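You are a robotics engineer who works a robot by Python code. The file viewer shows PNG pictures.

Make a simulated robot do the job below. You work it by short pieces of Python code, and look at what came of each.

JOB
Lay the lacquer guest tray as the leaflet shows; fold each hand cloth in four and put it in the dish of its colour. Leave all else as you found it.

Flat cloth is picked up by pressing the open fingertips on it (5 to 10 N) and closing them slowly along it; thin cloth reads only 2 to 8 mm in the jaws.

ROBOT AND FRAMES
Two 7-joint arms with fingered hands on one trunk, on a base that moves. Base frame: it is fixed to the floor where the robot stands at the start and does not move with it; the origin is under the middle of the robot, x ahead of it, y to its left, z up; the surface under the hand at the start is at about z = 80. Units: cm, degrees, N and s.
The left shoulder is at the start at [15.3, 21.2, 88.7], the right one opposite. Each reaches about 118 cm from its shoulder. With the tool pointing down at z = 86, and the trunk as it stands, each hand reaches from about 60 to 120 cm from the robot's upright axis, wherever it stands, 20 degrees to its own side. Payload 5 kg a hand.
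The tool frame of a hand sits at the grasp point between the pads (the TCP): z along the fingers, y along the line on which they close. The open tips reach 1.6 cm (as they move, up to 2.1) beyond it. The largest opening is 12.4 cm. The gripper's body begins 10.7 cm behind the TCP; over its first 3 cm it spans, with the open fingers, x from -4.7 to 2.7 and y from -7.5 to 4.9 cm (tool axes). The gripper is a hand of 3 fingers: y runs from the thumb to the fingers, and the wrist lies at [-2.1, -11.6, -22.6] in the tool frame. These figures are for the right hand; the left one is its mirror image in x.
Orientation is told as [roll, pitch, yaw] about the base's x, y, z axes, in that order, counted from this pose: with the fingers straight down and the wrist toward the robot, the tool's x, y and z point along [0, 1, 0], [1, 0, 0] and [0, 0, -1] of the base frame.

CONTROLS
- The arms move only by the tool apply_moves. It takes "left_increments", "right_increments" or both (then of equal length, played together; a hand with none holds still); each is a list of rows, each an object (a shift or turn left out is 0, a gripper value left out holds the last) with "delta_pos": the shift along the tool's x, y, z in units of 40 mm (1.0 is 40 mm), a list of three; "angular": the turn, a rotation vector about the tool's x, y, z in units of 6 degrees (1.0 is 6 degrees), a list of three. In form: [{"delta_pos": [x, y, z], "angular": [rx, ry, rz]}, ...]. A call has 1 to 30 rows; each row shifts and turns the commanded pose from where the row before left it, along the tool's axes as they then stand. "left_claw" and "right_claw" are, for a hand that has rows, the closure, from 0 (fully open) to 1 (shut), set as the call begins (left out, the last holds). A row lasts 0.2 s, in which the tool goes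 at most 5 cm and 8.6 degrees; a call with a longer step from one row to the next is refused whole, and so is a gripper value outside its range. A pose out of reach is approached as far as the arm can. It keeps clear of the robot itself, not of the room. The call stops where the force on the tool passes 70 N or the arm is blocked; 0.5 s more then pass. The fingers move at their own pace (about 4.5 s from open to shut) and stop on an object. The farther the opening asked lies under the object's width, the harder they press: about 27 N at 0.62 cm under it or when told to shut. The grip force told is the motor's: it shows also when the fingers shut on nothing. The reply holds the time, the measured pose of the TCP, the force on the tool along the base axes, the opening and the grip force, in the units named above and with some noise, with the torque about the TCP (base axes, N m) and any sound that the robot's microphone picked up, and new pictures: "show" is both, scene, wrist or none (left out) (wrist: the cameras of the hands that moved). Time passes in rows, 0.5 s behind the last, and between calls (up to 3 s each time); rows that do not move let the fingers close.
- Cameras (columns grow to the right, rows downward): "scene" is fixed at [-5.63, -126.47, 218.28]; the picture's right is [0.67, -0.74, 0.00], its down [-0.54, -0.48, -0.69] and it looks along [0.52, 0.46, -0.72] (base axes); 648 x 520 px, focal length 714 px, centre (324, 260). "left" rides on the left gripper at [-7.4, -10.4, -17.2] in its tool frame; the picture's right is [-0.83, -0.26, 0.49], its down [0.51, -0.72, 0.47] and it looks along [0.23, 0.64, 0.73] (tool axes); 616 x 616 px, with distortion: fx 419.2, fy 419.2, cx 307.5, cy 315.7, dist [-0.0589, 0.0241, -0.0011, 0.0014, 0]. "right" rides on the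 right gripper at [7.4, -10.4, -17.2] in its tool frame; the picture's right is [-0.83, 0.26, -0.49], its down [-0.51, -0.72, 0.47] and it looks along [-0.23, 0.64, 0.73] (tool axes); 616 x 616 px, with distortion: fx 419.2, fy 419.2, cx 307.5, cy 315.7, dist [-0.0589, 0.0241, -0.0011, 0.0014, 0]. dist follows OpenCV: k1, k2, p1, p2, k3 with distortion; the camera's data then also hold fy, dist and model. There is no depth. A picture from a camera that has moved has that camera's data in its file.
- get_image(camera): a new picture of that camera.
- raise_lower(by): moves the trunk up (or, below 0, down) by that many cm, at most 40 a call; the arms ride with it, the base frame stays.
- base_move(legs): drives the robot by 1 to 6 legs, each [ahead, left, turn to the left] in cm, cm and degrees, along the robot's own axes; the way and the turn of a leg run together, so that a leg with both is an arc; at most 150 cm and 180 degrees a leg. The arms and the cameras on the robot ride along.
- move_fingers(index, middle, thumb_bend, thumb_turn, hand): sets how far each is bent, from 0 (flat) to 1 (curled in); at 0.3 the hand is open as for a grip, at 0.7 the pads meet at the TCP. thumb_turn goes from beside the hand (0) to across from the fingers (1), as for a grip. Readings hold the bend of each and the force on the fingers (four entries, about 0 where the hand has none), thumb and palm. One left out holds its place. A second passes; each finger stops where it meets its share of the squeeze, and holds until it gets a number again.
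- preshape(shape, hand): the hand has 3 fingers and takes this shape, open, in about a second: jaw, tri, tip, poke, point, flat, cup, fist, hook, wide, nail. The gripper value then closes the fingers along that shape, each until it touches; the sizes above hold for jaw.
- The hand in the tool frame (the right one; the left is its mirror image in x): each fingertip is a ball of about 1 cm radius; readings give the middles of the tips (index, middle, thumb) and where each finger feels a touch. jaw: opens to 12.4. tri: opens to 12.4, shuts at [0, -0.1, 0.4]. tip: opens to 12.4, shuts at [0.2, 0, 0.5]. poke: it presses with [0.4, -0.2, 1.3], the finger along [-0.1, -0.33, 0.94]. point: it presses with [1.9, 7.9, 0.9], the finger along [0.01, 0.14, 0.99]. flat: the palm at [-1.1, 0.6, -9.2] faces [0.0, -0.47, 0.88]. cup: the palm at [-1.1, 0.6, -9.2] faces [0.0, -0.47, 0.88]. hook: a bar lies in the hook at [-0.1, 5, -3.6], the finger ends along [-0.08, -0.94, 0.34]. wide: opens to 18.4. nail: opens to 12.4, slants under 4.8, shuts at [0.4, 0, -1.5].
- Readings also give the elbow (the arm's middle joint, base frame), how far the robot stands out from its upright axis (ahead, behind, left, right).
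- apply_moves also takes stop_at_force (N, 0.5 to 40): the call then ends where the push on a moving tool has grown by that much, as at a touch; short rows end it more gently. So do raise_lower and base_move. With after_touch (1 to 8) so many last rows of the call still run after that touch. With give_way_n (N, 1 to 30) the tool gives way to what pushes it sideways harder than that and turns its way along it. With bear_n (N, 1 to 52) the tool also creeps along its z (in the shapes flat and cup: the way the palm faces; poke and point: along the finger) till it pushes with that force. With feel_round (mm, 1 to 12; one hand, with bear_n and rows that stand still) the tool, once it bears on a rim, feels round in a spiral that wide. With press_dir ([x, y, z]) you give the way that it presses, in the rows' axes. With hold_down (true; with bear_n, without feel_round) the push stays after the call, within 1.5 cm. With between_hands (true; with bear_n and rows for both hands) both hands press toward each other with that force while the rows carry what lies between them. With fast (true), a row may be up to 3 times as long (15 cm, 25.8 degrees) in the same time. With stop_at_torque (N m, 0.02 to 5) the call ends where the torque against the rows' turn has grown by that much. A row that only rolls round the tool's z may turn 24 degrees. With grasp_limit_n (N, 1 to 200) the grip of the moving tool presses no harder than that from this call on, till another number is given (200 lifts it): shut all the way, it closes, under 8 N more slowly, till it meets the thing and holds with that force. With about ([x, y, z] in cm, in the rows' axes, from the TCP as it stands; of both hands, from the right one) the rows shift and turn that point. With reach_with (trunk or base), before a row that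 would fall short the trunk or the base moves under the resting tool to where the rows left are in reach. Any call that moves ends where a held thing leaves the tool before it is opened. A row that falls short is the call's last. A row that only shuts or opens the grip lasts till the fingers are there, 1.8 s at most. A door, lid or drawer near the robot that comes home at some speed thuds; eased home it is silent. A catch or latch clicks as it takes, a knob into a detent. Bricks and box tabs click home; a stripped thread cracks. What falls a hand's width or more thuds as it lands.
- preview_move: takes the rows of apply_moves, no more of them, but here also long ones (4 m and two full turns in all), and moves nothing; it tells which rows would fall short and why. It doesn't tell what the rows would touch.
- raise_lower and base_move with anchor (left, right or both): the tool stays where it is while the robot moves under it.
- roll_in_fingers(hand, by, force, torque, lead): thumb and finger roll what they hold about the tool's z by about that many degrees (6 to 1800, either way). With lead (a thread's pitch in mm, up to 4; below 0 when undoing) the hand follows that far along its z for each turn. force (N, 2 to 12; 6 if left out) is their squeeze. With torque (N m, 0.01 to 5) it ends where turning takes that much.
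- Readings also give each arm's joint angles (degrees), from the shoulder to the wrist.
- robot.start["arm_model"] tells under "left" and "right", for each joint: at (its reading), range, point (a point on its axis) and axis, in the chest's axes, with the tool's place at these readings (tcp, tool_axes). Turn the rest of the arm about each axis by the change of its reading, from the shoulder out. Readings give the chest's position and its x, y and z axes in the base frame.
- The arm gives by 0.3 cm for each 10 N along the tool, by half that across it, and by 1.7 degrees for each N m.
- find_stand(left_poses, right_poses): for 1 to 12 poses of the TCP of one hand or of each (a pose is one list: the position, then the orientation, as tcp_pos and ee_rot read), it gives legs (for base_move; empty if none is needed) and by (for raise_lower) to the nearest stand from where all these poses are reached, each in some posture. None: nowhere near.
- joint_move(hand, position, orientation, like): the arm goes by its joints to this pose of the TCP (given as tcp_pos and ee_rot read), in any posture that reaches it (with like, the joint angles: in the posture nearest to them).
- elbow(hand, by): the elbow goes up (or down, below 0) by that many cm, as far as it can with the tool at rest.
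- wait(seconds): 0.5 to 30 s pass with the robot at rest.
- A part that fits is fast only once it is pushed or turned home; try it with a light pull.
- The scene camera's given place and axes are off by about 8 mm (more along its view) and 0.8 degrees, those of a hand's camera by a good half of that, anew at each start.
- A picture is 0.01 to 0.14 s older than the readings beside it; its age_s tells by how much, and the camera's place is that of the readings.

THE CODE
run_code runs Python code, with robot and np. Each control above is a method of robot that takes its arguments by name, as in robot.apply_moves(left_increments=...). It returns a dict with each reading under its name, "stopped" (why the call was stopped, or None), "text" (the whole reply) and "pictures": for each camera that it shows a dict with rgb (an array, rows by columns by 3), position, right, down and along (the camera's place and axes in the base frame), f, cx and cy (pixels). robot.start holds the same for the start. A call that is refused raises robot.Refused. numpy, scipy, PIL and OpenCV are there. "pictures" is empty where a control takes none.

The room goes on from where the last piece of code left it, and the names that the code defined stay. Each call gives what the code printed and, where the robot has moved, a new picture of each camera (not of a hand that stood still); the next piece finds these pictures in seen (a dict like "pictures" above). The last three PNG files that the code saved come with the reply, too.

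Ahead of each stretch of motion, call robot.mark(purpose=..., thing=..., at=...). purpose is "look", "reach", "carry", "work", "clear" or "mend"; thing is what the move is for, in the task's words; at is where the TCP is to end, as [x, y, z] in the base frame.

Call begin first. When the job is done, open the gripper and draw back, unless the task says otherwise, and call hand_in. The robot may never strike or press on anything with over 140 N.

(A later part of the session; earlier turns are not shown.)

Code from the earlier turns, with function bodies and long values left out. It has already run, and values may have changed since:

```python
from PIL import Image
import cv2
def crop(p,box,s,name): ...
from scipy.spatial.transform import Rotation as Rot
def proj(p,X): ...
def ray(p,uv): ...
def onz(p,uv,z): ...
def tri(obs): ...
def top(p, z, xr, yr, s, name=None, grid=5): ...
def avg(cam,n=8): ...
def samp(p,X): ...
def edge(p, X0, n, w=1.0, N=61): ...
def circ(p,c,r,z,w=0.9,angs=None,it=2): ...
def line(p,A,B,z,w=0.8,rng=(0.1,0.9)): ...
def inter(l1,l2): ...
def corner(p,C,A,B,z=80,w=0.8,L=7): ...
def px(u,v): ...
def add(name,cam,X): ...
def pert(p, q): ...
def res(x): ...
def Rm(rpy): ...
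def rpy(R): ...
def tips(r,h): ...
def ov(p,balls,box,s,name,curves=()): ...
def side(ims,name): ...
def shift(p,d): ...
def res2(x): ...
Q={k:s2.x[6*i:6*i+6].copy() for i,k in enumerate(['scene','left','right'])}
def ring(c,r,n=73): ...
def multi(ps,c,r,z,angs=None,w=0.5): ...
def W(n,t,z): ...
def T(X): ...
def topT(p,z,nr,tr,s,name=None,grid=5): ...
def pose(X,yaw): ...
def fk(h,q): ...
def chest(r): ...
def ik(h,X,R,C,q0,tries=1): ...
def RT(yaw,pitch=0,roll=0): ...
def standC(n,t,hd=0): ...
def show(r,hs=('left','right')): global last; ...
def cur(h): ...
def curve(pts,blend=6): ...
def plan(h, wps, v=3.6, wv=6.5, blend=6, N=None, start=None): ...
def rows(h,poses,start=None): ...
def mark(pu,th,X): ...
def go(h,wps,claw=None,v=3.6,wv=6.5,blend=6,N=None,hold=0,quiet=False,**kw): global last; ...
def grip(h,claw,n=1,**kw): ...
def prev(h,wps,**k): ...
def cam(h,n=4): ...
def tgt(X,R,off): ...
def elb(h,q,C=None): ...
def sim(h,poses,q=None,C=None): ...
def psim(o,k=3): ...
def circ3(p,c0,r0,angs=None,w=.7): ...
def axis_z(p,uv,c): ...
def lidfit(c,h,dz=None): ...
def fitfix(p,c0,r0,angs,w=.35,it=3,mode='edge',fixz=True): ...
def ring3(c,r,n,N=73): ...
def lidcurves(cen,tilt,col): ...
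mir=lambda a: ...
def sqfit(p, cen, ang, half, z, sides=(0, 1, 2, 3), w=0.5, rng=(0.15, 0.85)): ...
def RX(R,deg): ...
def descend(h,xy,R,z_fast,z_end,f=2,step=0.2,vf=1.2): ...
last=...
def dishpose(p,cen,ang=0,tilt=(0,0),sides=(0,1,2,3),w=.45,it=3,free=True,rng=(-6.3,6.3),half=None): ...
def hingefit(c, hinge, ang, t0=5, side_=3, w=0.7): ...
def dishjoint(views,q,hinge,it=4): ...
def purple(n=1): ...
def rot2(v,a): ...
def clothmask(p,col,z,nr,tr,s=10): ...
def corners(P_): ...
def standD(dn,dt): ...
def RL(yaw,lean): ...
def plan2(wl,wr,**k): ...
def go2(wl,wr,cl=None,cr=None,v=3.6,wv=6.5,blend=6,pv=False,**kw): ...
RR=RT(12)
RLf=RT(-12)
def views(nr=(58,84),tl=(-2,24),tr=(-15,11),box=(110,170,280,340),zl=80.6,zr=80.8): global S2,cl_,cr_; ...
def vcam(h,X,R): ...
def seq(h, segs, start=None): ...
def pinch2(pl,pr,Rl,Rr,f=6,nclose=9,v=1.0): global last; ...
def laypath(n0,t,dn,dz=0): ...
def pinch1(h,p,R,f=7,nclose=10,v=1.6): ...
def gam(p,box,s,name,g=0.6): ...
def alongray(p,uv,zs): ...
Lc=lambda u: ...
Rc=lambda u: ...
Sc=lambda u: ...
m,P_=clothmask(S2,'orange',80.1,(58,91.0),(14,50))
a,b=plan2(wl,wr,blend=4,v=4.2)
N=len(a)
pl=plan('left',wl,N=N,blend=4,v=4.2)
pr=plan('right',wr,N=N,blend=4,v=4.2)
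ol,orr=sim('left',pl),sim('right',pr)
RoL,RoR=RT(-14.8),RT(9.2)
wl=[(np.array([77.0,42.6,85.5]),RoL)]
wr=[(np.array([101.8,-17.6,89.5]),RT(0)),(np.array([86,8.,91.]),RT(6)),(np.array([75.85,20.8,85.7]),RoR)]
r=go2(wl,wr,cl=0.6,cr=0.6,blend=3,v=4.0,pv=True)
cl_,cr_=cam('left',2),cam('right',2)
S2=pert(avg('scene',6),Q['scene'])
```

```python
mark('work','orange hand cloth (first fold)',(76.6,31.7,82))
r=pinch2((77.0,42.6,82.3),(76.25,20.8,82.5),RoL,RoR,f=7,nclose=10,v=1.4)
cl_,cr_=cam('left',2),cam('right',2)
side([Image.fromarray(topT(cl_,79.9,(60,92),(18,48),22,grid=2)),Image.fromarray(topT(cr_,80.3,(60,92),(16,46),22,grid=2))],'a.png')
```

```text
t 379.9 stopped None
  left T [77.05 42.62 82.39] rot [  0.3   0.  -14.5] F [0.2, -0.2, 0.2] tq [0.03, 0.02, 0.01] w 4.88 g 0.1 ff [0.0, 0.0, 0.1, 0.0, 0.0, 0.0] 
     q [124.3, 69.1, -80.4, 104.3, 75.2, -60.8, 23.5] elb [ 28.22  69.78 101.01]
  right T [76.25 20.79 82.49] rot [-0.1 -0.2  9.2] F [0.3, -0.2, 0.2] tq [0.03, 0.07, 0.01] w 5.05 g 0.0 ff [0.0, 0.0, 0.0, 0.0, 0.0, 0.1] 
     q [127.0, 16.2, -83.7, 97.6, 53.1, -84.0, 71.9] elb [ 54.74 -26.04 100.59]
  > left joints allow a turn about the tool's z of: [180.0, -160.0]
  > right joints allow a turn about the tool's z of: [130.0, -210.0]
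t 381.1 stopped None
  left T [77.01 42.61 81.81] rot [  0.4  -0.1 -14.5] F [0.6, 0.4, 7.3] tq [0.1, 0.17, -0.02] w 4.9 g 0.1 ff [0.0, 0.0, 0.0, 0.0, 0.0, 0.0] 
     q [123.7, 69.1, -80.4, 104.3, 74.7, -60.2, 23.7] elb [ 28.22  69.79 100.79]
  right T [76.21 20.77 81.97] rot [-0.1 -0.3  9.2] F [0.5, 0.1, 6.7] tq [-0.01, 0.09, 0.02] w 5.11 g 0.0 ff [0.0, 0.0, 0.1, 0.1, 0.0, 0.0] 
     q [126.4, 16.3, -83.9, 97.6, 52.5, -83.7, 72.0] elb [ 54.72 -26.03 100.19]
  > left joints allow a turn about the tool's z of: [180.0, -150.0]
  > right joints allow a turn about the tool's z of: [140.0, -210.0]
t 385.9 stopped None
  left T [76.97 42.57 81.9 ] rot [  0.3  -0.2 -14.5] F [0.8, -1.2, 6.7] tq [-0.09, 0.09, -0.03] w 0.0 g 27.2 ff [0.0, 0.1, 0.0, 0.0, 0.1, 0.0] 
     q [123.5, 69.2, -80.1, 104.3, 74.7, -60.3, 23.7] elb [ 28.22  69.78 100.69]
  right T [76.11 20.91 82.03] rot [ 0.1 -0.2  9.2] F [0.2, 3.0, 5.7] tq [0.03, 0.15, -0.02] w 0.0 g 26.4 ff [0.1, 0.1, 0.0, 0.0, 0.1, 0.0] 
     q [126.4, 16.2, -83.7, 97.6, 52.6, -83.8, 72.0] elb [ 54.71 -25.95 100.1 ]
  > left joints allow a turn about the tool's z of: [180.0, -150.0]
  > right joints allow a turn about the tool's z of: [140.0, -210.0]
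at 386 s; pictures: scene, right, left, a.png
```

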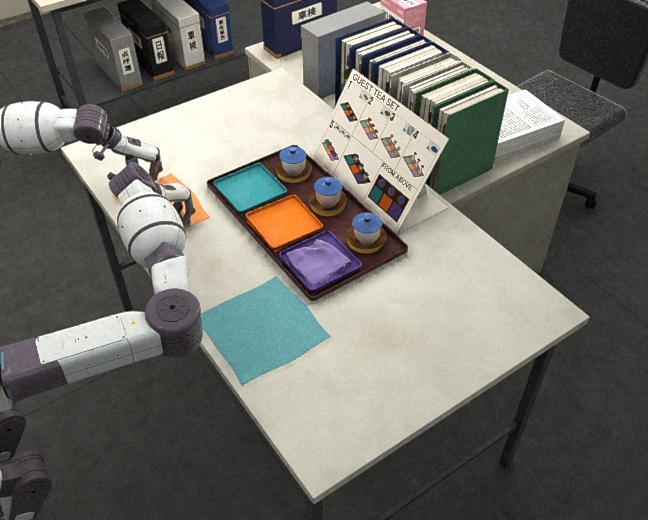

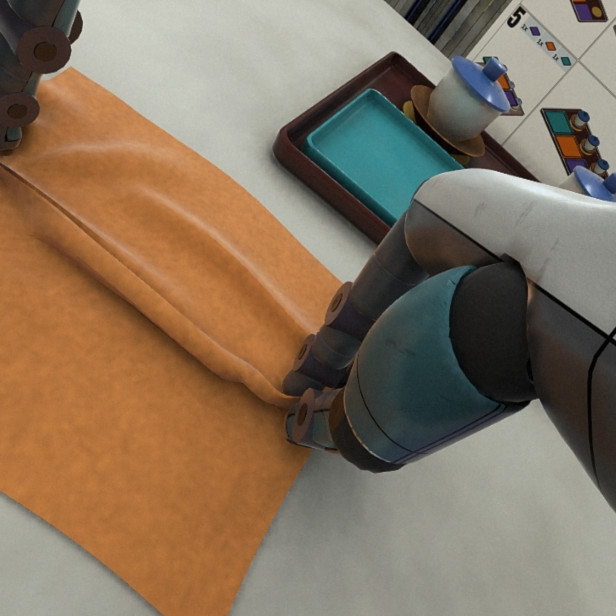

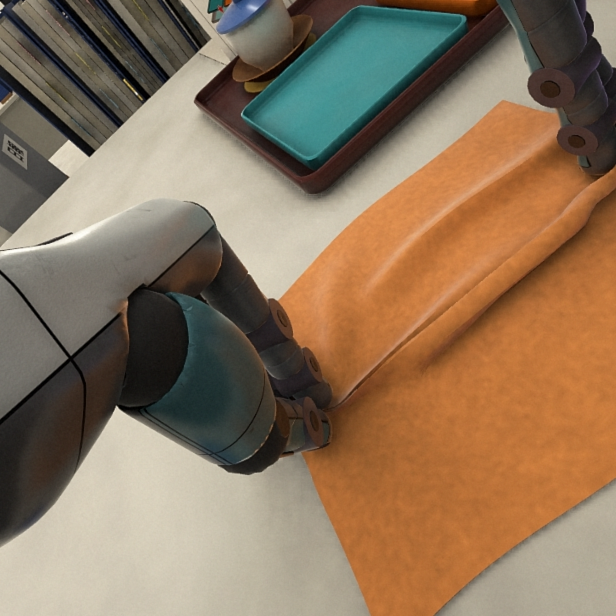

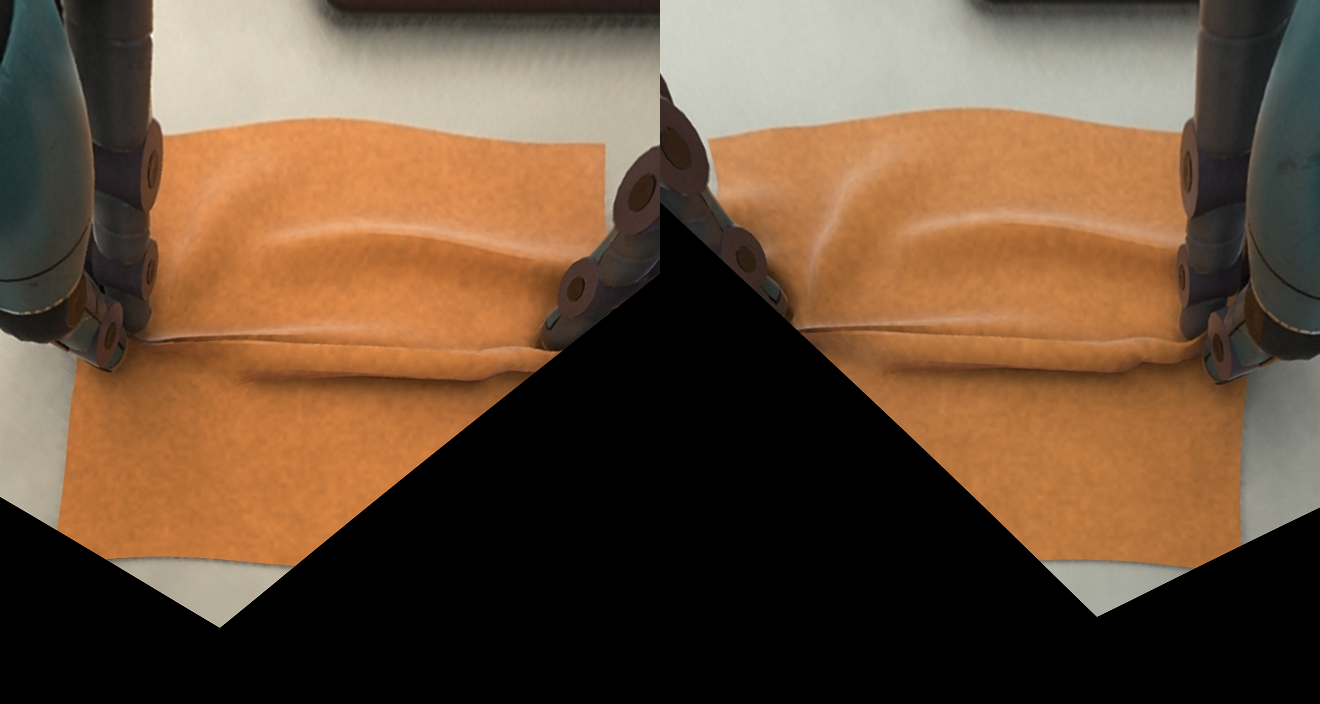

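```python
wl=[(np.array([77.3,42.6,87.0]),RoL),(np.array([81.8,42.6,94.5]),RLf)]
wr=[(np.array([76.8,20.8,87.1]),RoR),(np.array([82.0,20.8,94.6]),RR)]
r=go2(wl,wr,v=1.8,blend=3,pv=True)
cl_,cr_=cam('left',1),cam('right',1); S2=pert(avg('scene',4),Q['scene']); crop(S2,(100,110,250,260),7,'b.png')
side([Image.fromarray(cl_['rgb']),Image.fromarray(cr_['rgb'])],'a.png')
```

```text
every row is in reach
t 388.4 stopped None
  left T [81.91 42.63 94.02] rot [  0.    0.1 -12. ] F [-0.4, -2.4, -0.3] tq [-0.05, 0.0, 0.02] w 0.0 g 27.0 ff [0.0, 0.0, 0.0, 0.0, 0.0, 0.0] 
     q [132.8, 62.1, -77.5, 93.9, 79.9, -70.8, 20.9] elb [ 33.3   66.95 104.7 ]
  right T [82.12 20.78 94.2 ] rot [-0.2  0.2 12. ] F [0.9, 2.3, 0.0] tq [0.05, 0.03, -0.02] w 0.0 g 26.9 ff [0.0, 0.0, 0.0, 0.1, 0.0, 0.1] 
     q [133.6, 13.1, -78.2, 84.9, 61.4, -84.1, 58.4] elb [ 54.99 -23.48 106.6 ]
  > left joints allow a turn about the tool's z of: [120.0, -170.0]
  > right joints allow a turn about the tool's z of: [110.0, -130.0]
at 389 s; pictures: scene, right, left, b.png, a.png
```

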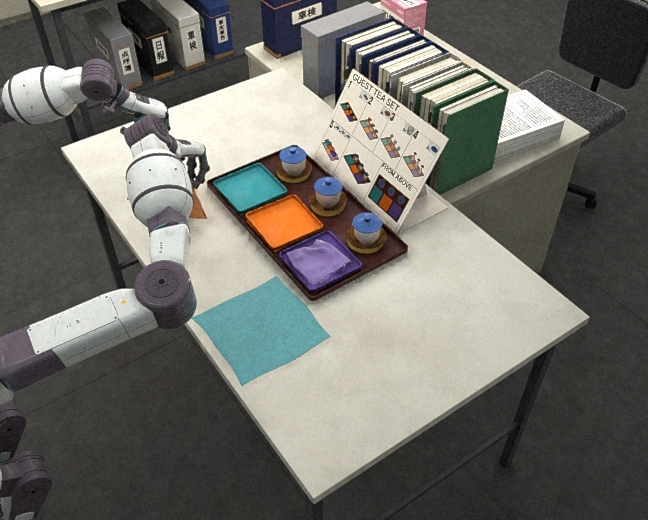

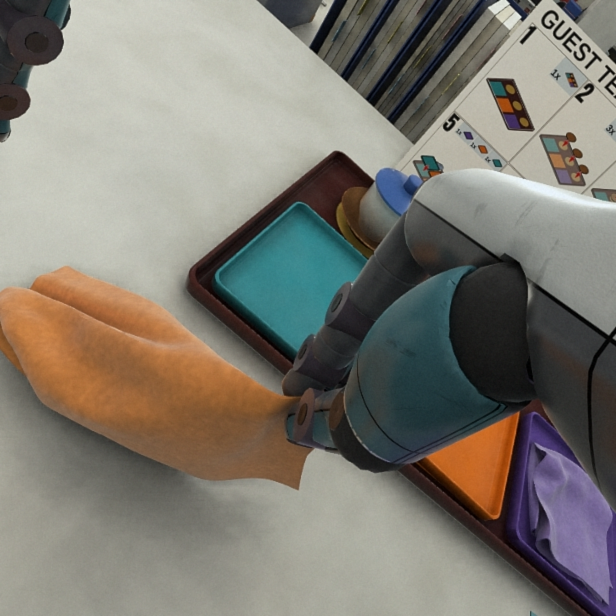

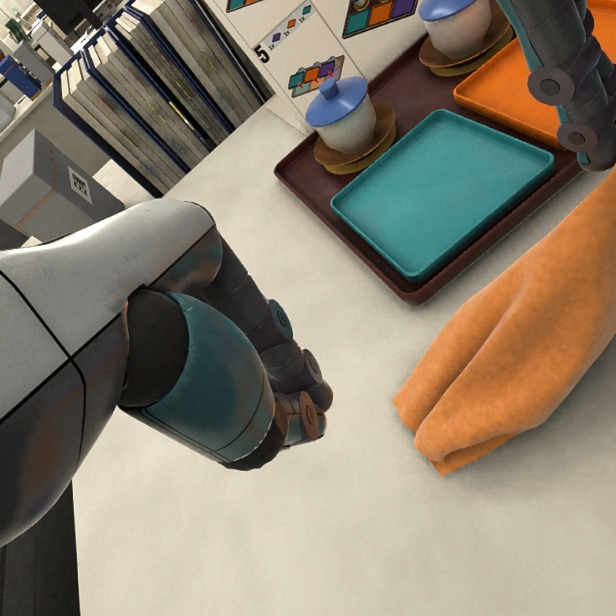

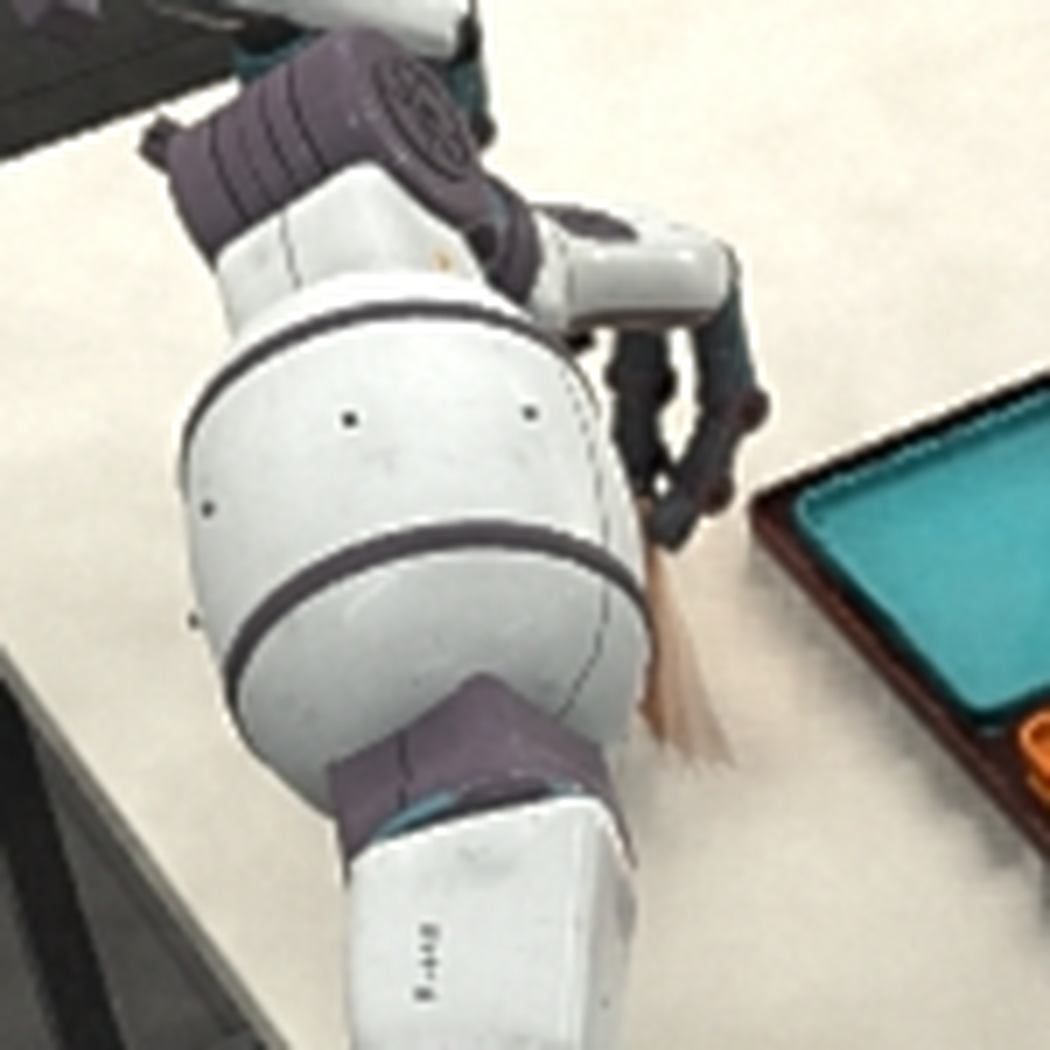

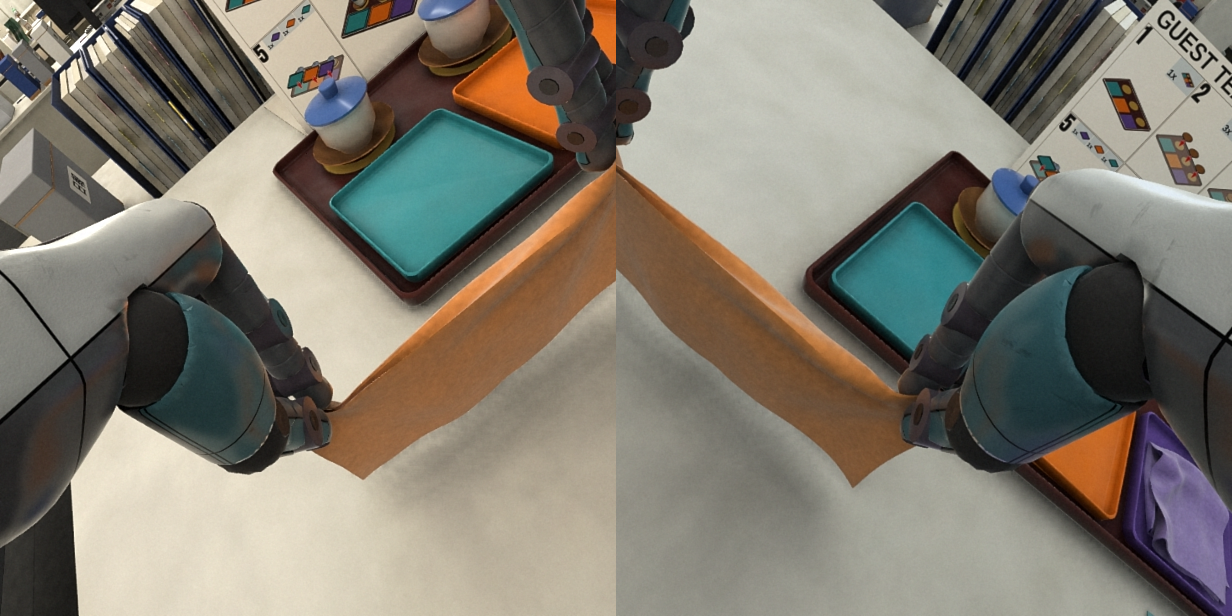

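```python
cl_,cr_=cam('left',2),cam('right',2); S2=pert(avg('scene',4),Q['scene'])
gam(cl_,(360,150,616,500),3.2,'a.png',0.9); gam(cr_,(0,240,340,520),3.4,'b.png',0.8)
side([Image.fromarray(topT(cl_,79.9,(66,94),(14,46),22,grid=2)),Image.fromarray(topT(cr_,80.3,(66,94),(14,46),22,grid=2))],'c.png')
```

```text
at 390 s; pictures: a.png, b.png, c.png
```

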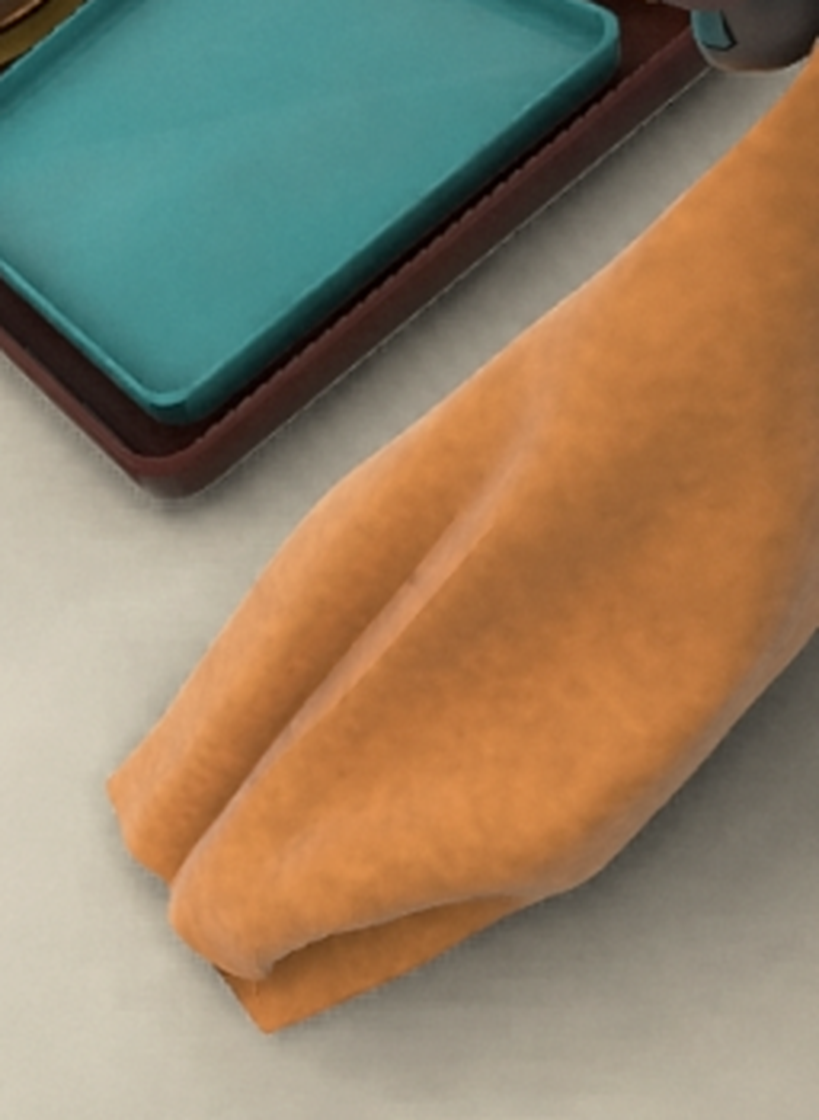

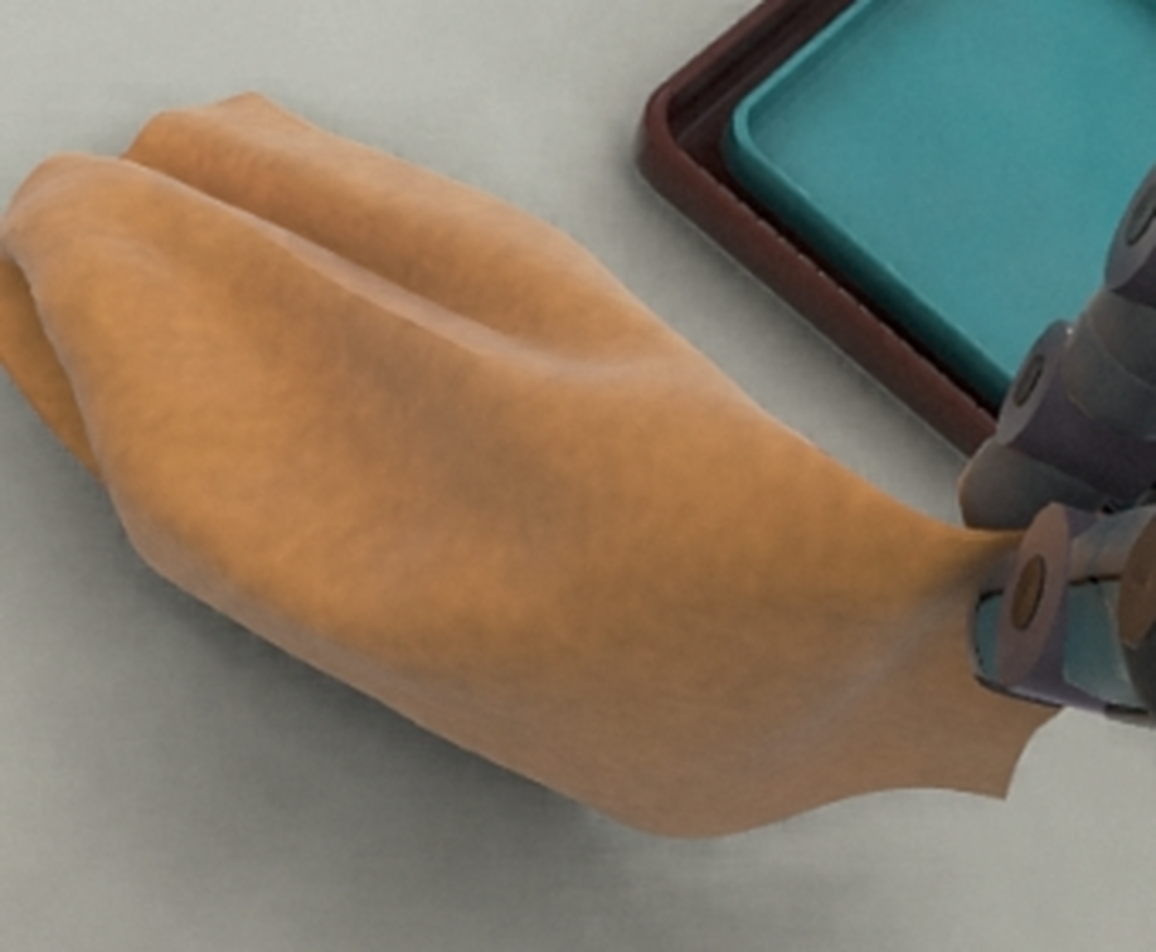

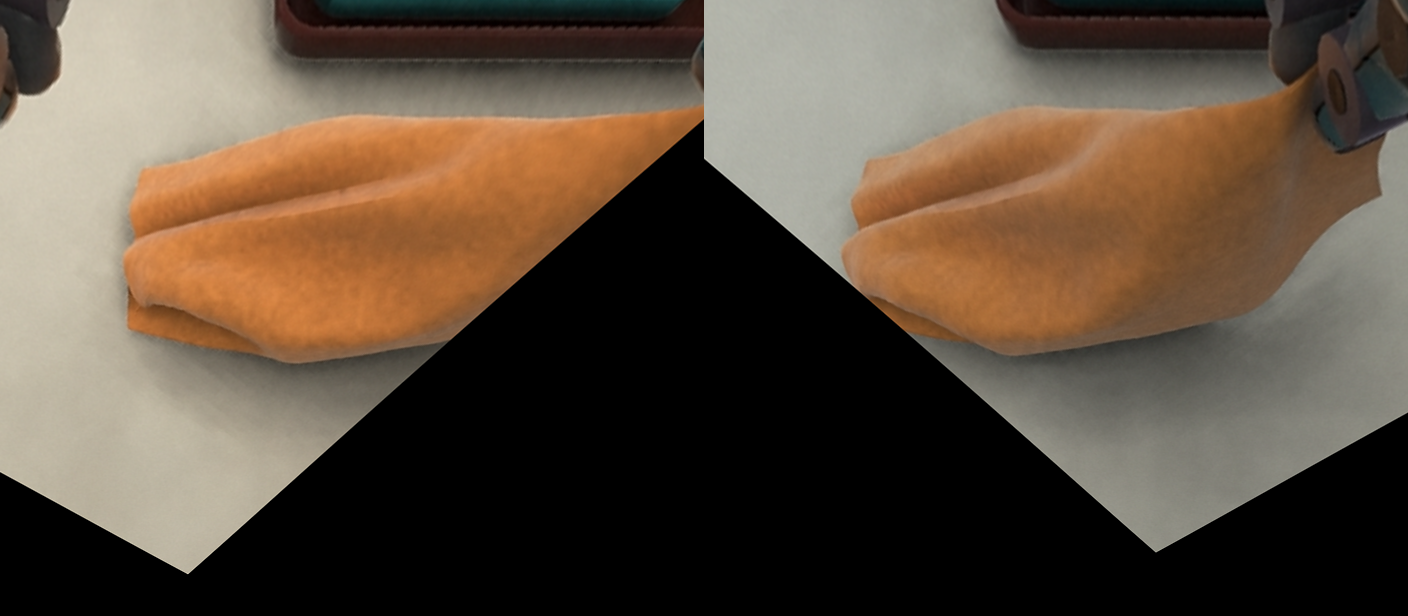

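```python
La=lambda u:np.array([360+u[0]/3.2-.5,150+u[1]/3.2-.5]); Rb=lambda u:np.array([0+u[0]/3.4-.5,240+u[1]/3.4-.5])
for k,(u,v) in dict(farcorner=((107,785),(252,92)),farbump=((128,850),(160,112)),ridgeend=((172,905),(55,156)),nearlip=((255,975),(3,245)),crease1=((490,530),(490,357)),crease2=((330,700),(300,255)),nearbulge=((580,880),(145,560)),farbulge=((330,490),(570,232))).items():
    x=tri([(cl_,La(u)),(cr_,Rb(v))]); print(k,T(x[0]),np.round(x[1],2))
print(T(onz(cl_,La((268,1030)),79.95)[0]))
# dense stereo by plane sweep
zs=np.arange(79.8,92,0.2); nr=(74,92); tr_=(18,44); s=12
def hp(im):
    g=im.astype(np.float32).mean(2); return cv2.GaussianBlur(g,(0,0),0.9)-cv2.GaussianBlur(g,(0,0),4)
cl8,cr8=cam('left',10),cam('right',10)
sc=[]
for z in zs:
    A=hp(topT(cl8,z,nr,tr_,s)); B=hp(topT(cr8,z+0.35,nr,tuple(np.array(tr_)-0.55),s))
    bl=lambda x:cv2.GaussianBlur(x,(0,0),7)
    sc.append(bl(A*B)/np.sqrt(bl(A*A)*bl(B*B)+1e-6))
sc=np.array(sc); Z=zs[sc.argmax(0)]; M=sc.max(0)
vis=cv2.applyColorMap(((Z-79.8)/8*255).clip(0,255).astype(np.uint8),cv2.COLORMAP_JET)[...,::-1].copy(); vis[M<0.45]=0
Image.fromarray(vis).resize((vis.shape[1]*3,vis.shape[0]*3),Image.NEAREST).save('a.png')
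```

```text
farcorner [87.74 39.7  77.68] [0.27 0.27]
farbump [85.62 40.29 78.15] [0.25 0.25]
ridgeend [82.97 40.14 79.45] [0.04 0.04]
nearlip [81.09 39.69 78.11] [0.25 0.25]
crease1 [82.92 29.77 84.99] [0.31 0.31]
crease2 [83.3  34.28 82.47] [0.2 0.2]
nearbulge [78.18 32.67 78.22] [0.16 0.16]
farbulge [87.13 30.86 83.27] [0.31 0.31]
[79.11 40.1  79.95]
Traceback (most recent call last):
  File "code137", line 14, in <module>
    sc.append(bl(A*B)/np.sqrt(bl(A*A)*bl(B*B)+1e-6))
                 ~^~
ValueError: operands could not be broadcast together with shapes (216,312) (216,313)
at 390 s; pictures: none, as the robot has not moved
```

```python
def hp(im):
    g=im.astype(np.float32).mean(2); return cv2.GaussianBlur(g,(0,0),0.9)-cv2.GaussianBlur(g,(0,0),4)
def shifted(p,d):
    q=dict(p); q['position']=np.array(p['position'])+W(*d); return q
# register the right camera on the left one by the teal dish's near-left corner and the tray corner
for k,(u,v) in dict(dish=((170,408),(737,120)),tray=((150,462),(650,110))).items():
    x=tri([(cl_,La(u)),(cr_,Rb(v))]); print(k,T(x[0]),np.round(x[1],2))
crs=shifted(cr8,(-0.25,0.75,-0.3))
for k,(u,v) in dict(dish=((170,408),(737,120)),tray=((150,462),(650,110))).items():
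    x=tri([(cl_,La(u)),(crs,Rb(v))]); print(k,T(x[0]),np.round(x[1],2))
def sweep(p1,p2,zs,nr,tr_,s=12,sig=7):
    sc=[]
    for z in zs:
        A=hp(topT(p1,z,nr,tr_,s)); B=hp(topT(p2,z,nr,tr_,s))
        bl=lambda x:cv2.GaussianBlur(x,(0,0),sig)
        sc.append(bl(A*B)/np.sqrt(bl(A*A)*bl(B*B)+1e-6))
    sc=np.array(sc); return zs[sc.argmax(0)],sc.max(0)
zs=np.arange(79,91,0.15); nr=(74,92); tr_=(18,44)
Z,M=sweep(cl8,crs,zs,nr,tr_)
vis=cv2.applyColorMap(((Z-80)/8*255).clip(0,255).astype(np.uint8),cv2.COLORMAP_JET)[...,::-1].copy(); vis[M<0.4]=0
Image.fromarray(vis).resize((vis.shape[1]*3,vis.shape[0]*3),Image.NEAREST).save('a.png')
for t in(39,38,37,36,34,32,30,28):
    print(t,[(n,round(float(Z[int((92-n)*12),int((44-t)*12)]),1)) for n in range(78,89) if M[int((92-n)*12),int((44-t)*12)]>0.4])
```

```text
dish [95.75 31.01 78.86] [0.49 0.49]
tray [94.11 32.71 79.2 ] [0.24 0.24]
dish [94.1  31.4  80.64] [0.28 0.28]
tray [92.55 33.   80.98] [0.05 0.05]
39 [(83, 81.3), (84, 81.1), (87, 81.0), (88, 80.1)]
38 [(78, 83.2), (82, 82.3), (83, 82.5), (84, 82.2), (85, 81.7), (87, 81.9), (88, 81.0)]
37 [(81, 83.5), (82, 82.9), (83, 83.1), (84, 82.9), (85, 82.6), (86, 82.2), (87, 81.7), (88, 84.3)]
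36 [(78, 85.0), (79, 80.8), (80, 80.7), (81, 84.0), (82, 83.5), (83, 83.5), (84, 83.2), (85, 89.5)]
34 [(78, 79.0), (79, 79.0), (80, 86.8), (81, 85.6), (82, 85.6), (83, 85.3), (84, 84.6), (85, 84.1), (86, 83.8), (87, 83.7), (88, 82.9)]
32 [(78, 83.7), (79, 83.4), (80, 87.6), (81, 86.8), (82, 86.7), (83, 86.4), (84, 85.5)]
30 [(78, 83.7), (79, 84.4), (80, 88.9), (81, 88.2), (82, 87.9), (83, 87.3), (84, 86.7), (86, 84.0), (87, 82.5), (88, 81.3)]
28 [(78, 81.9), (80, 88.5), (81, 88.8), (82, 88.6), (83, 88.5), (86, 90.9), (87, 90.9), (88, 89.8)]
at 390 s; pictures: a.png
```

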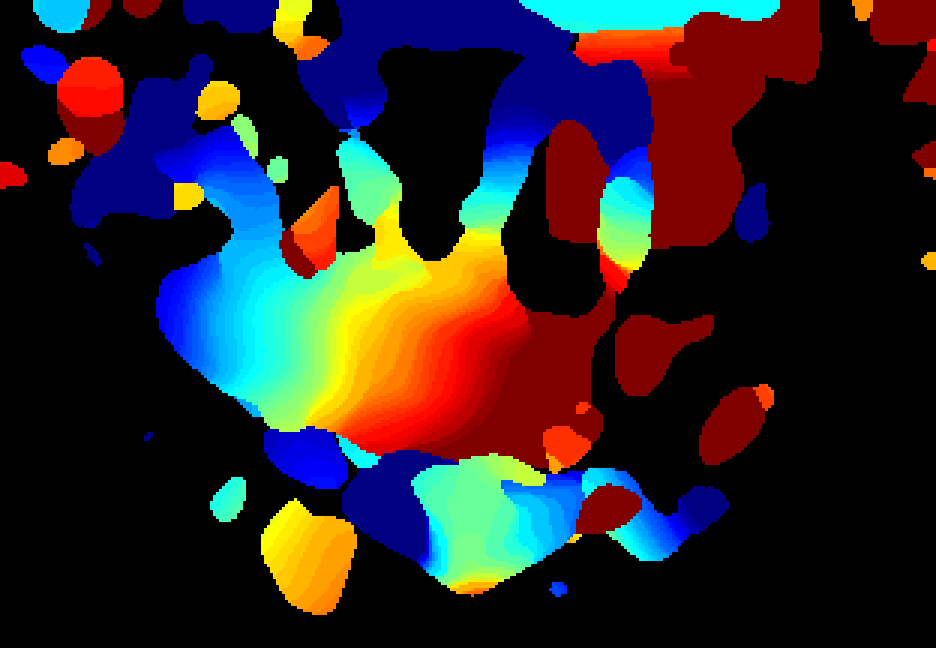

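```python
EN=W(1,0,0)
def RS(yaw,tilt): return Rot.from_rotvec(-np.radians(tilt)*EN).as_matrix()@RT(yaw)   # tilt>0: wrist toward the left
X=np.array([82.0,49.5,88.]); R=RS(-10,42)
pts=[W(79,40,80),W(83,40,81),W(87.5,40,80.5),W(83,35,84)]
print(np.round(proj(vcam('left',X,R),np.array(pts))).tolist(), T(vcam('left',X,R)['position']))
psim(sim('left',plan('left',[(X,R)])),3); prev('left',[(X,R)])
mark('mend','orange hand cloth (slipped from the left pinch)',(83,37.5,82.5))
r=go('left',[(X,R)],claw=0.66)
cl2=cam('left',6); gam(cl2,(290,330,570,610),4,'a.png',0.8)
```

```text
[[429.0, 479.0], [401.0, 423.0], [368.0, 382.0], [469.0, 380.0]] [ 70.47  56.94 104.45]
   [81.91 42.96 93.73] [132.  63. -77.  93.  82. -70.  21.] 0.0 [ 32.83  67.21 104.34]
   [81.95 45.66 91.37] [125.  67. -74.  89.  97. -60.  15.] 0.0 [ 29.58  69.07 101.85]
   [81.99 48.6  88.79] [116.  70. -69.  82. 118. -53.   4.] 0.01 [27.28 70.05 99.1 ]
   [82.  49.5 88. ] [113.  70. -68.  79. 125. -52.  -1.] 0.0 [26.91 70.13 98.16]
every row is in reach
left fingertips at the last pose, as now bent (base frame): [[91.8, 26.1, 88.3], [92.5, 28.1, 86.8], [91.3, 27.4, 87.8]]
t 391.9 stopped None
  left T [82.04 49.54 88.09] rot [-41.8  -6.8  -7.8] F [0.4, 0.7, 0.3] tq [-0.01, 0.04, -0.09] w 4.33 g 0.0 ff [0.1, 0.1, 0.1, 0.1, 0.0, 0.0] 
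     q [110.8, 69.6, -64.7, 78.9, 124.3, -52.9, -0.5] elb [27.11 69.99 97.51]
  > left joints allow a turn about the tool's z of: [90.0, -150.0]
at 392 s; pictures: scene, left, a.png
```

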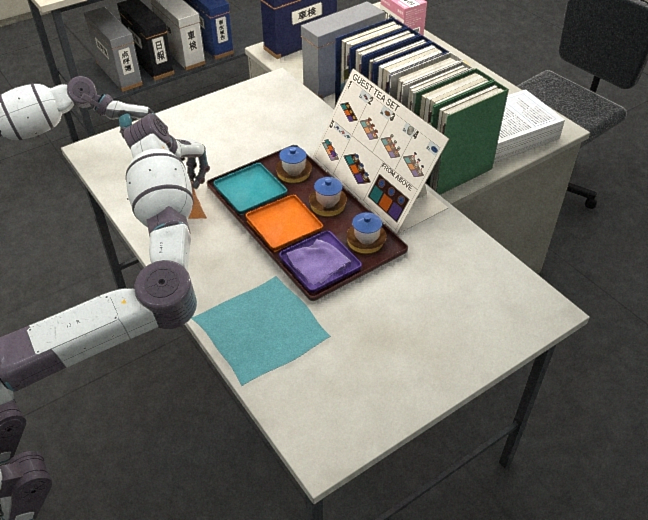

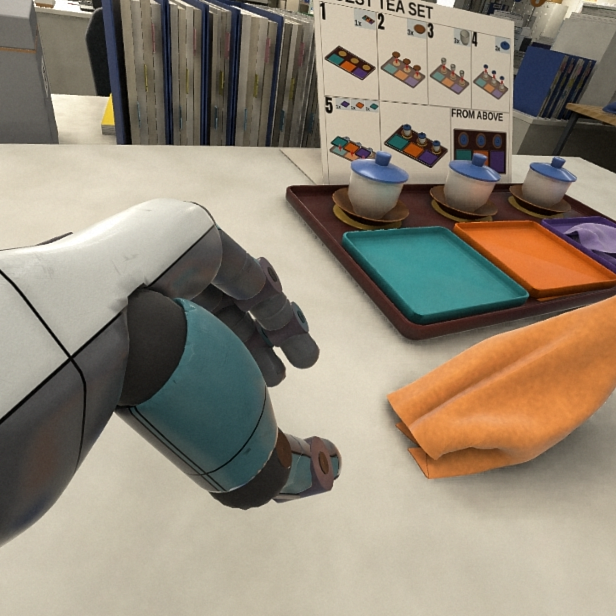

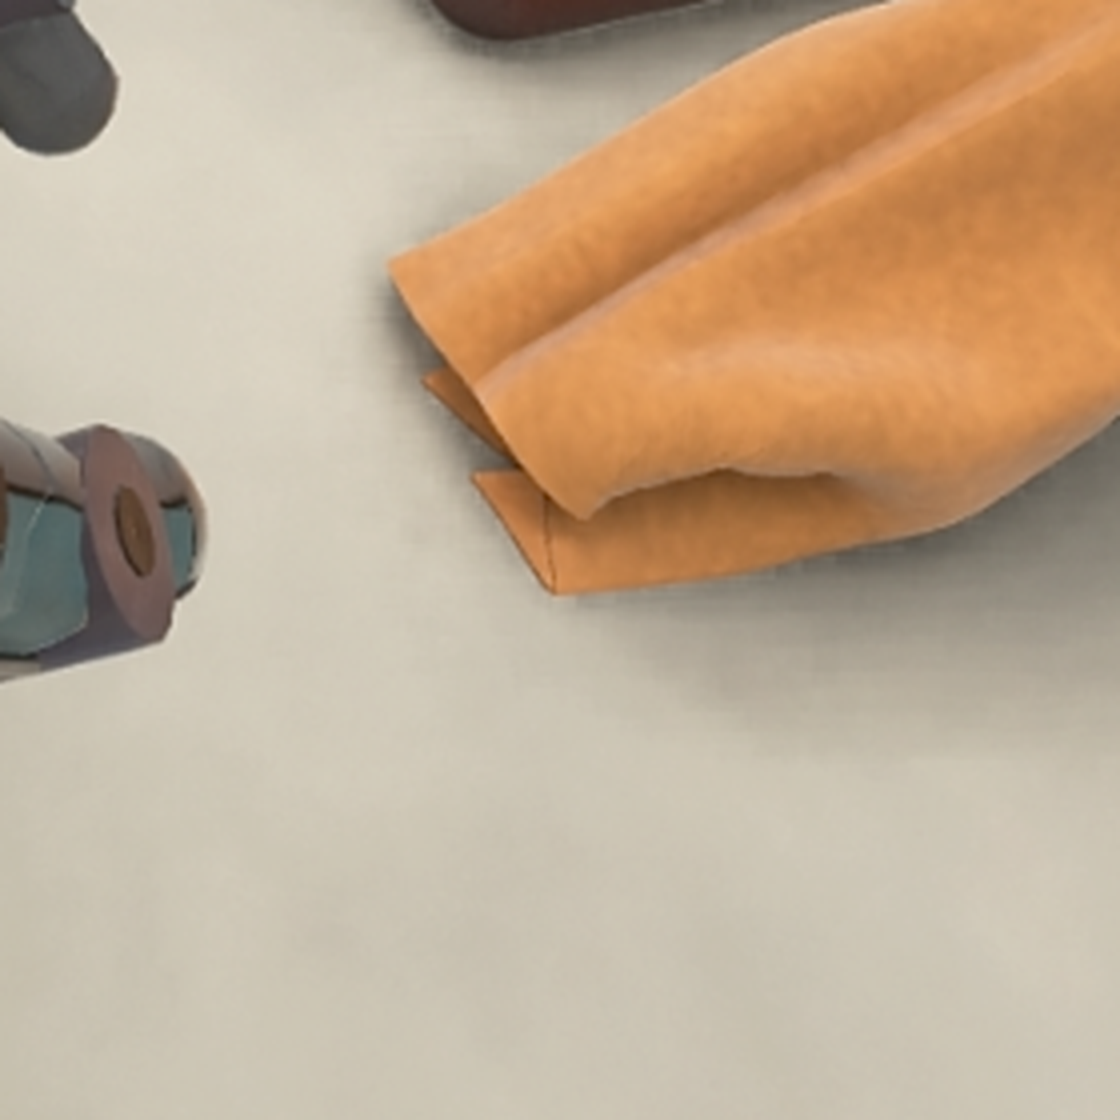

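```python
cl2=cam('left',12); gam(cl2,(375,380,465,490),10,'a.png',0.55); gam(cl8,(380,380,470,490),10,'b.png',0.55)
zs=np.arange(79,91,0.1)
Z,M=sweep(cl8,cl2,zs,nr,tr_,sig=5)
vis=cv2.applyColorMap(((Z-80)/8*255).clip(0,255).astype(np.uint8),cv2.COLORMAP_JET)[...,::-1].copy(); vis[M<0.4]=0
Image.fromarray(vis).resize((vis.shape[1]*3,vis.shape[0]*3),Image.NEAREST).save('c.png')
for t in(39.5,39,38,37,36,35,34,32):
    print(t,[(float(n),round(float(Z[int((92-n)*12),int((44-t)*12)]),1)) for n in np.arange(78,88,1.) if M[int((92-n)*12),int((44-t)*12)]>0.4])
```

```text
39.5 [(78.0, 80.2), (79.0, 80.1), (80.0, 81.3), (81.0, 81.2), (82.0, 82.6), (83.0, 82.4), (84.0, 85.2), (85.0, 85.0), (86.0, 82.1), (87.0, 90.2)]
39 [(78.0, 80.0), (79.0, 81.5), (80.0, 81.3), (81.0, 83.9), (82.0, 83.7), (83.0, 83.4), (84.0, 86.8), (85.0, 81.8), (86.0, 82.0), (87.0, 81.3)]
38 [(78.0, 80.2), (79.0, 81.7), (80.0, 81.5), (81.0, 84.7), (82.0, 84.3), (83.0, 83.9), (84.0, 83.8), (85.0, 85.6), (86.0, 84.6), (87.0, 81.7)]
37 [(78.0, 80.2), (79.0, 82.4), (80.0, 88.4), (81.0, 85.6), (82.0, 85.2), (83.0, 83.9), (84.0, 83.3), (86.0, 87.7), (87.0, 80.9)]
36 [(78.0, 82.4), (79.0, 89.6), (80.0, 89.0), (81.0, 88.2), (82.0, 86.5), (83.0, 84.4), (84.0, 84.2), (87.0, 90.1)]
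35 [(78.0, 79.4), (79.0, 90.5), (80.0, 89.1), (81.0, 88.4), (82.0, 86.9), (83.0, 85.1), (84.0, 82.8), (86.0, 83.6), (87.0, 82.6)]
34 [(78.0, 80.0), (79.0, 90.0), (80.0, 89.3), (81.0, 88.4), (82.0, 87.5), (83.0, 85.4), (85.0, 88.7), (86.0, 88.0), (87.0, 86.8)]
32 [(78.0, 79.6), (79.0, 90.0), (80.0, 90.2), (81.0, 89.2), (82.0, 87.7), (83.0, 86.4), (84.0, 84.9), (86.0, 88.1), (87.0, 87.6)]
at 392 s; pictures: a.png, b.png, c.png
```

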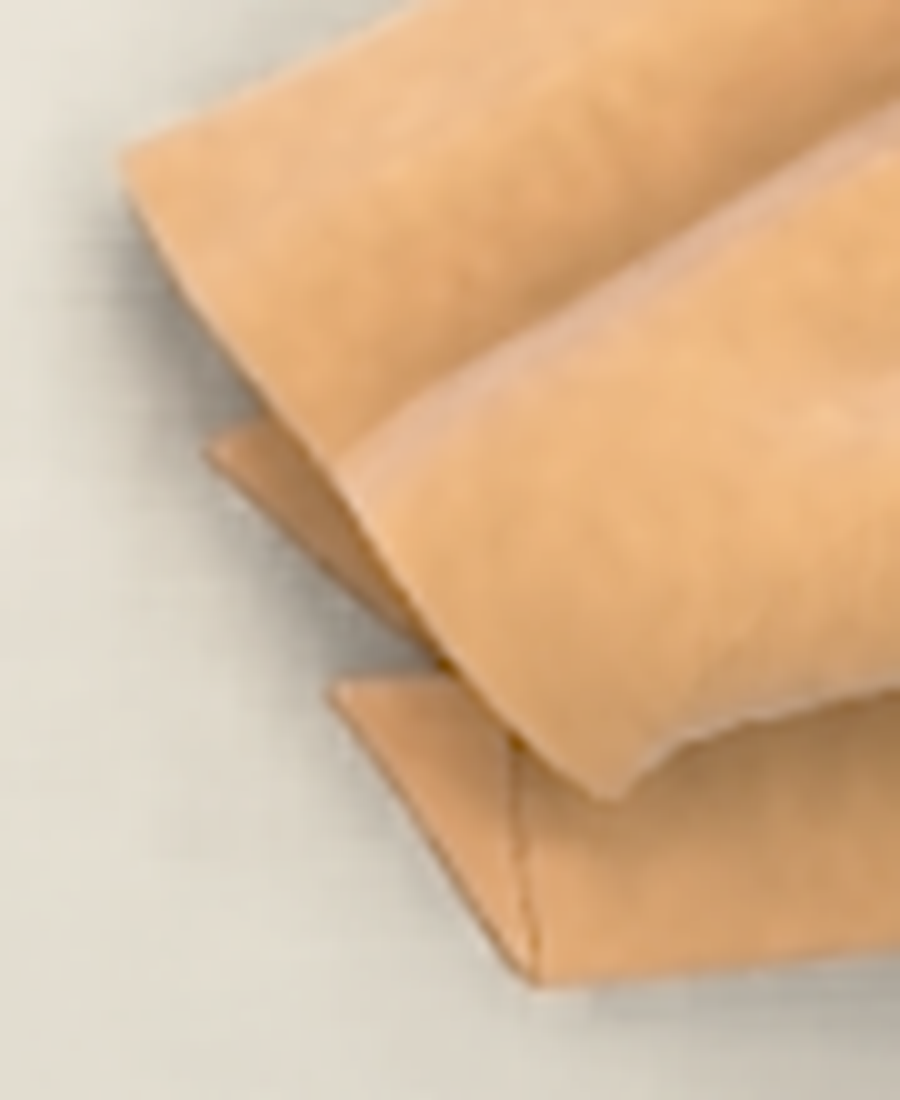

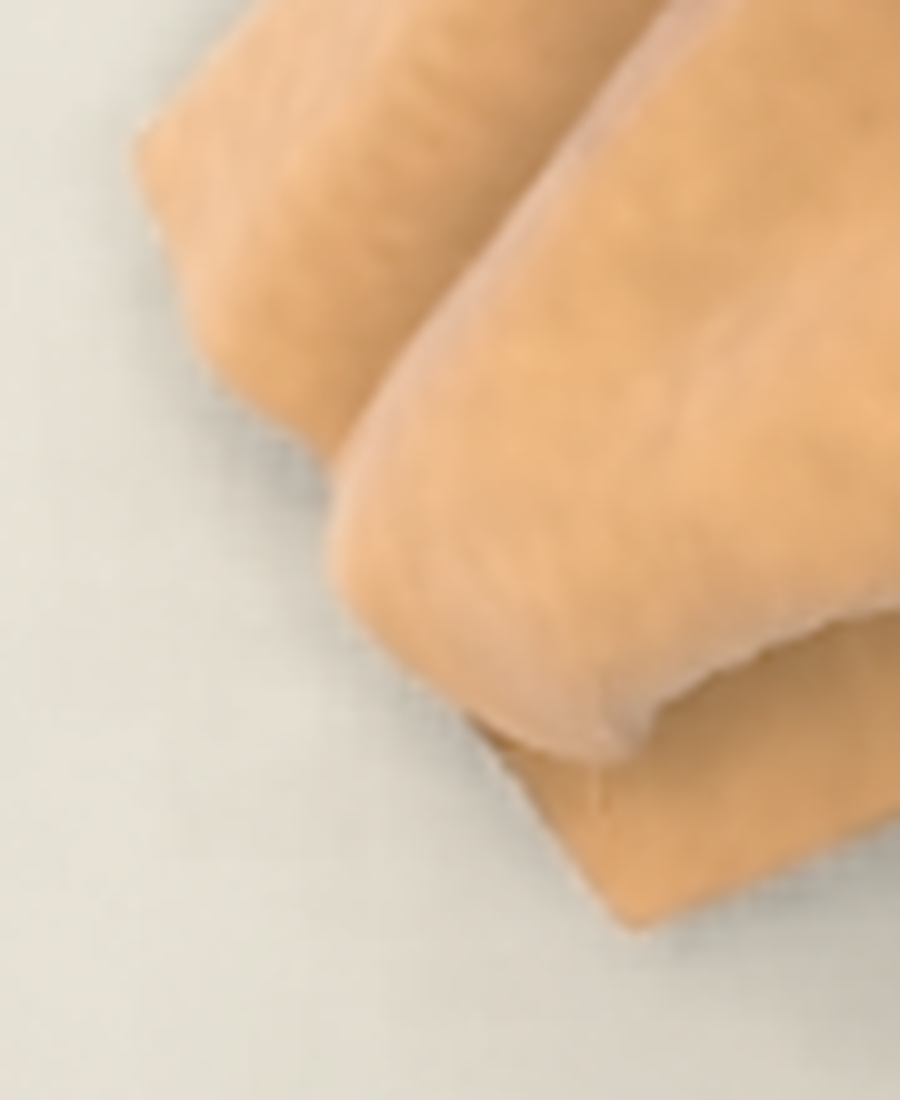

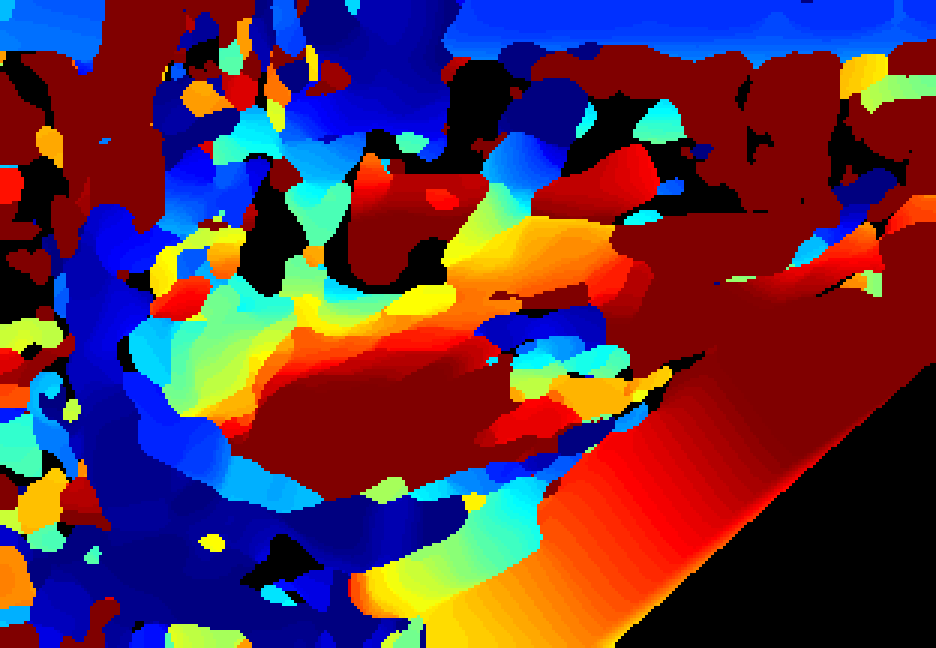

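```python
A2=lambda u:np.array([375+u[0]/10-.5,380+u[1]/10-.5]); A1=lambda u:np.array([380+u[0]/10-.5,380+u[1]/10-.5])
for k,(u,v) in dict(farfold=((120,160),(135,150)),farbump=((185,290),(205,355)),valley=((335,475),(330,460)),crease=((385,560),(335,560)),lip=((610,802),(620,765)),nearfold=((535,985),(635,932)),mid2=((515,745),(475,725))).items():
    x=tri([(cl2,A2(u)),(cl8,A1(v))]); print(k,T(x[0]),np.round(x[1],2))
for k,u in dict(NL=(328,692),FL=(203,452),FLedge=(410,635),NLedge=(450,678),FLe2=(265,420)).items(): print(k,T(onz(cl2,A2(u),80.1)[0]))
print(T(cl2['position']),T(cl8['position']))
topT(cl2,81.5,(76,90),(30,44),60,'a.png',grid=1); topT(cl8,82.5,(76,90),(28,44),55,'b.png',grid=1)
```

```text
farfold [85.68 39.46 80.95] [0.06 0.06]
farbump [83.97 40.01 81.36] [0.12 0.12]
valley [82.53 39.72 81.2 ] [0.11 0.11]
crease [81.66 40.1  81.62] [0.18 0.18]
lip [79.56 39.44 81.19] [0.06 0.06]
nearfold [78.93 40.14 80.24] [0.03 0.03]
mid2 [80.16 40.03 81.51] [0.18 0.18]
NL [81.4  40.09 80.1 ]
FL [83.49 39.79 80.1 ]
FLedge [81.6 39.2 80.1]
NLedge [81.19 39.13 80.1 ]
FLe2 [83.59 39.15 80.1 ]
[ 70.1   57.32 104.57] [ 69.82  37.62 111.46]
at 392 s; pictures: a.png, b.png
```

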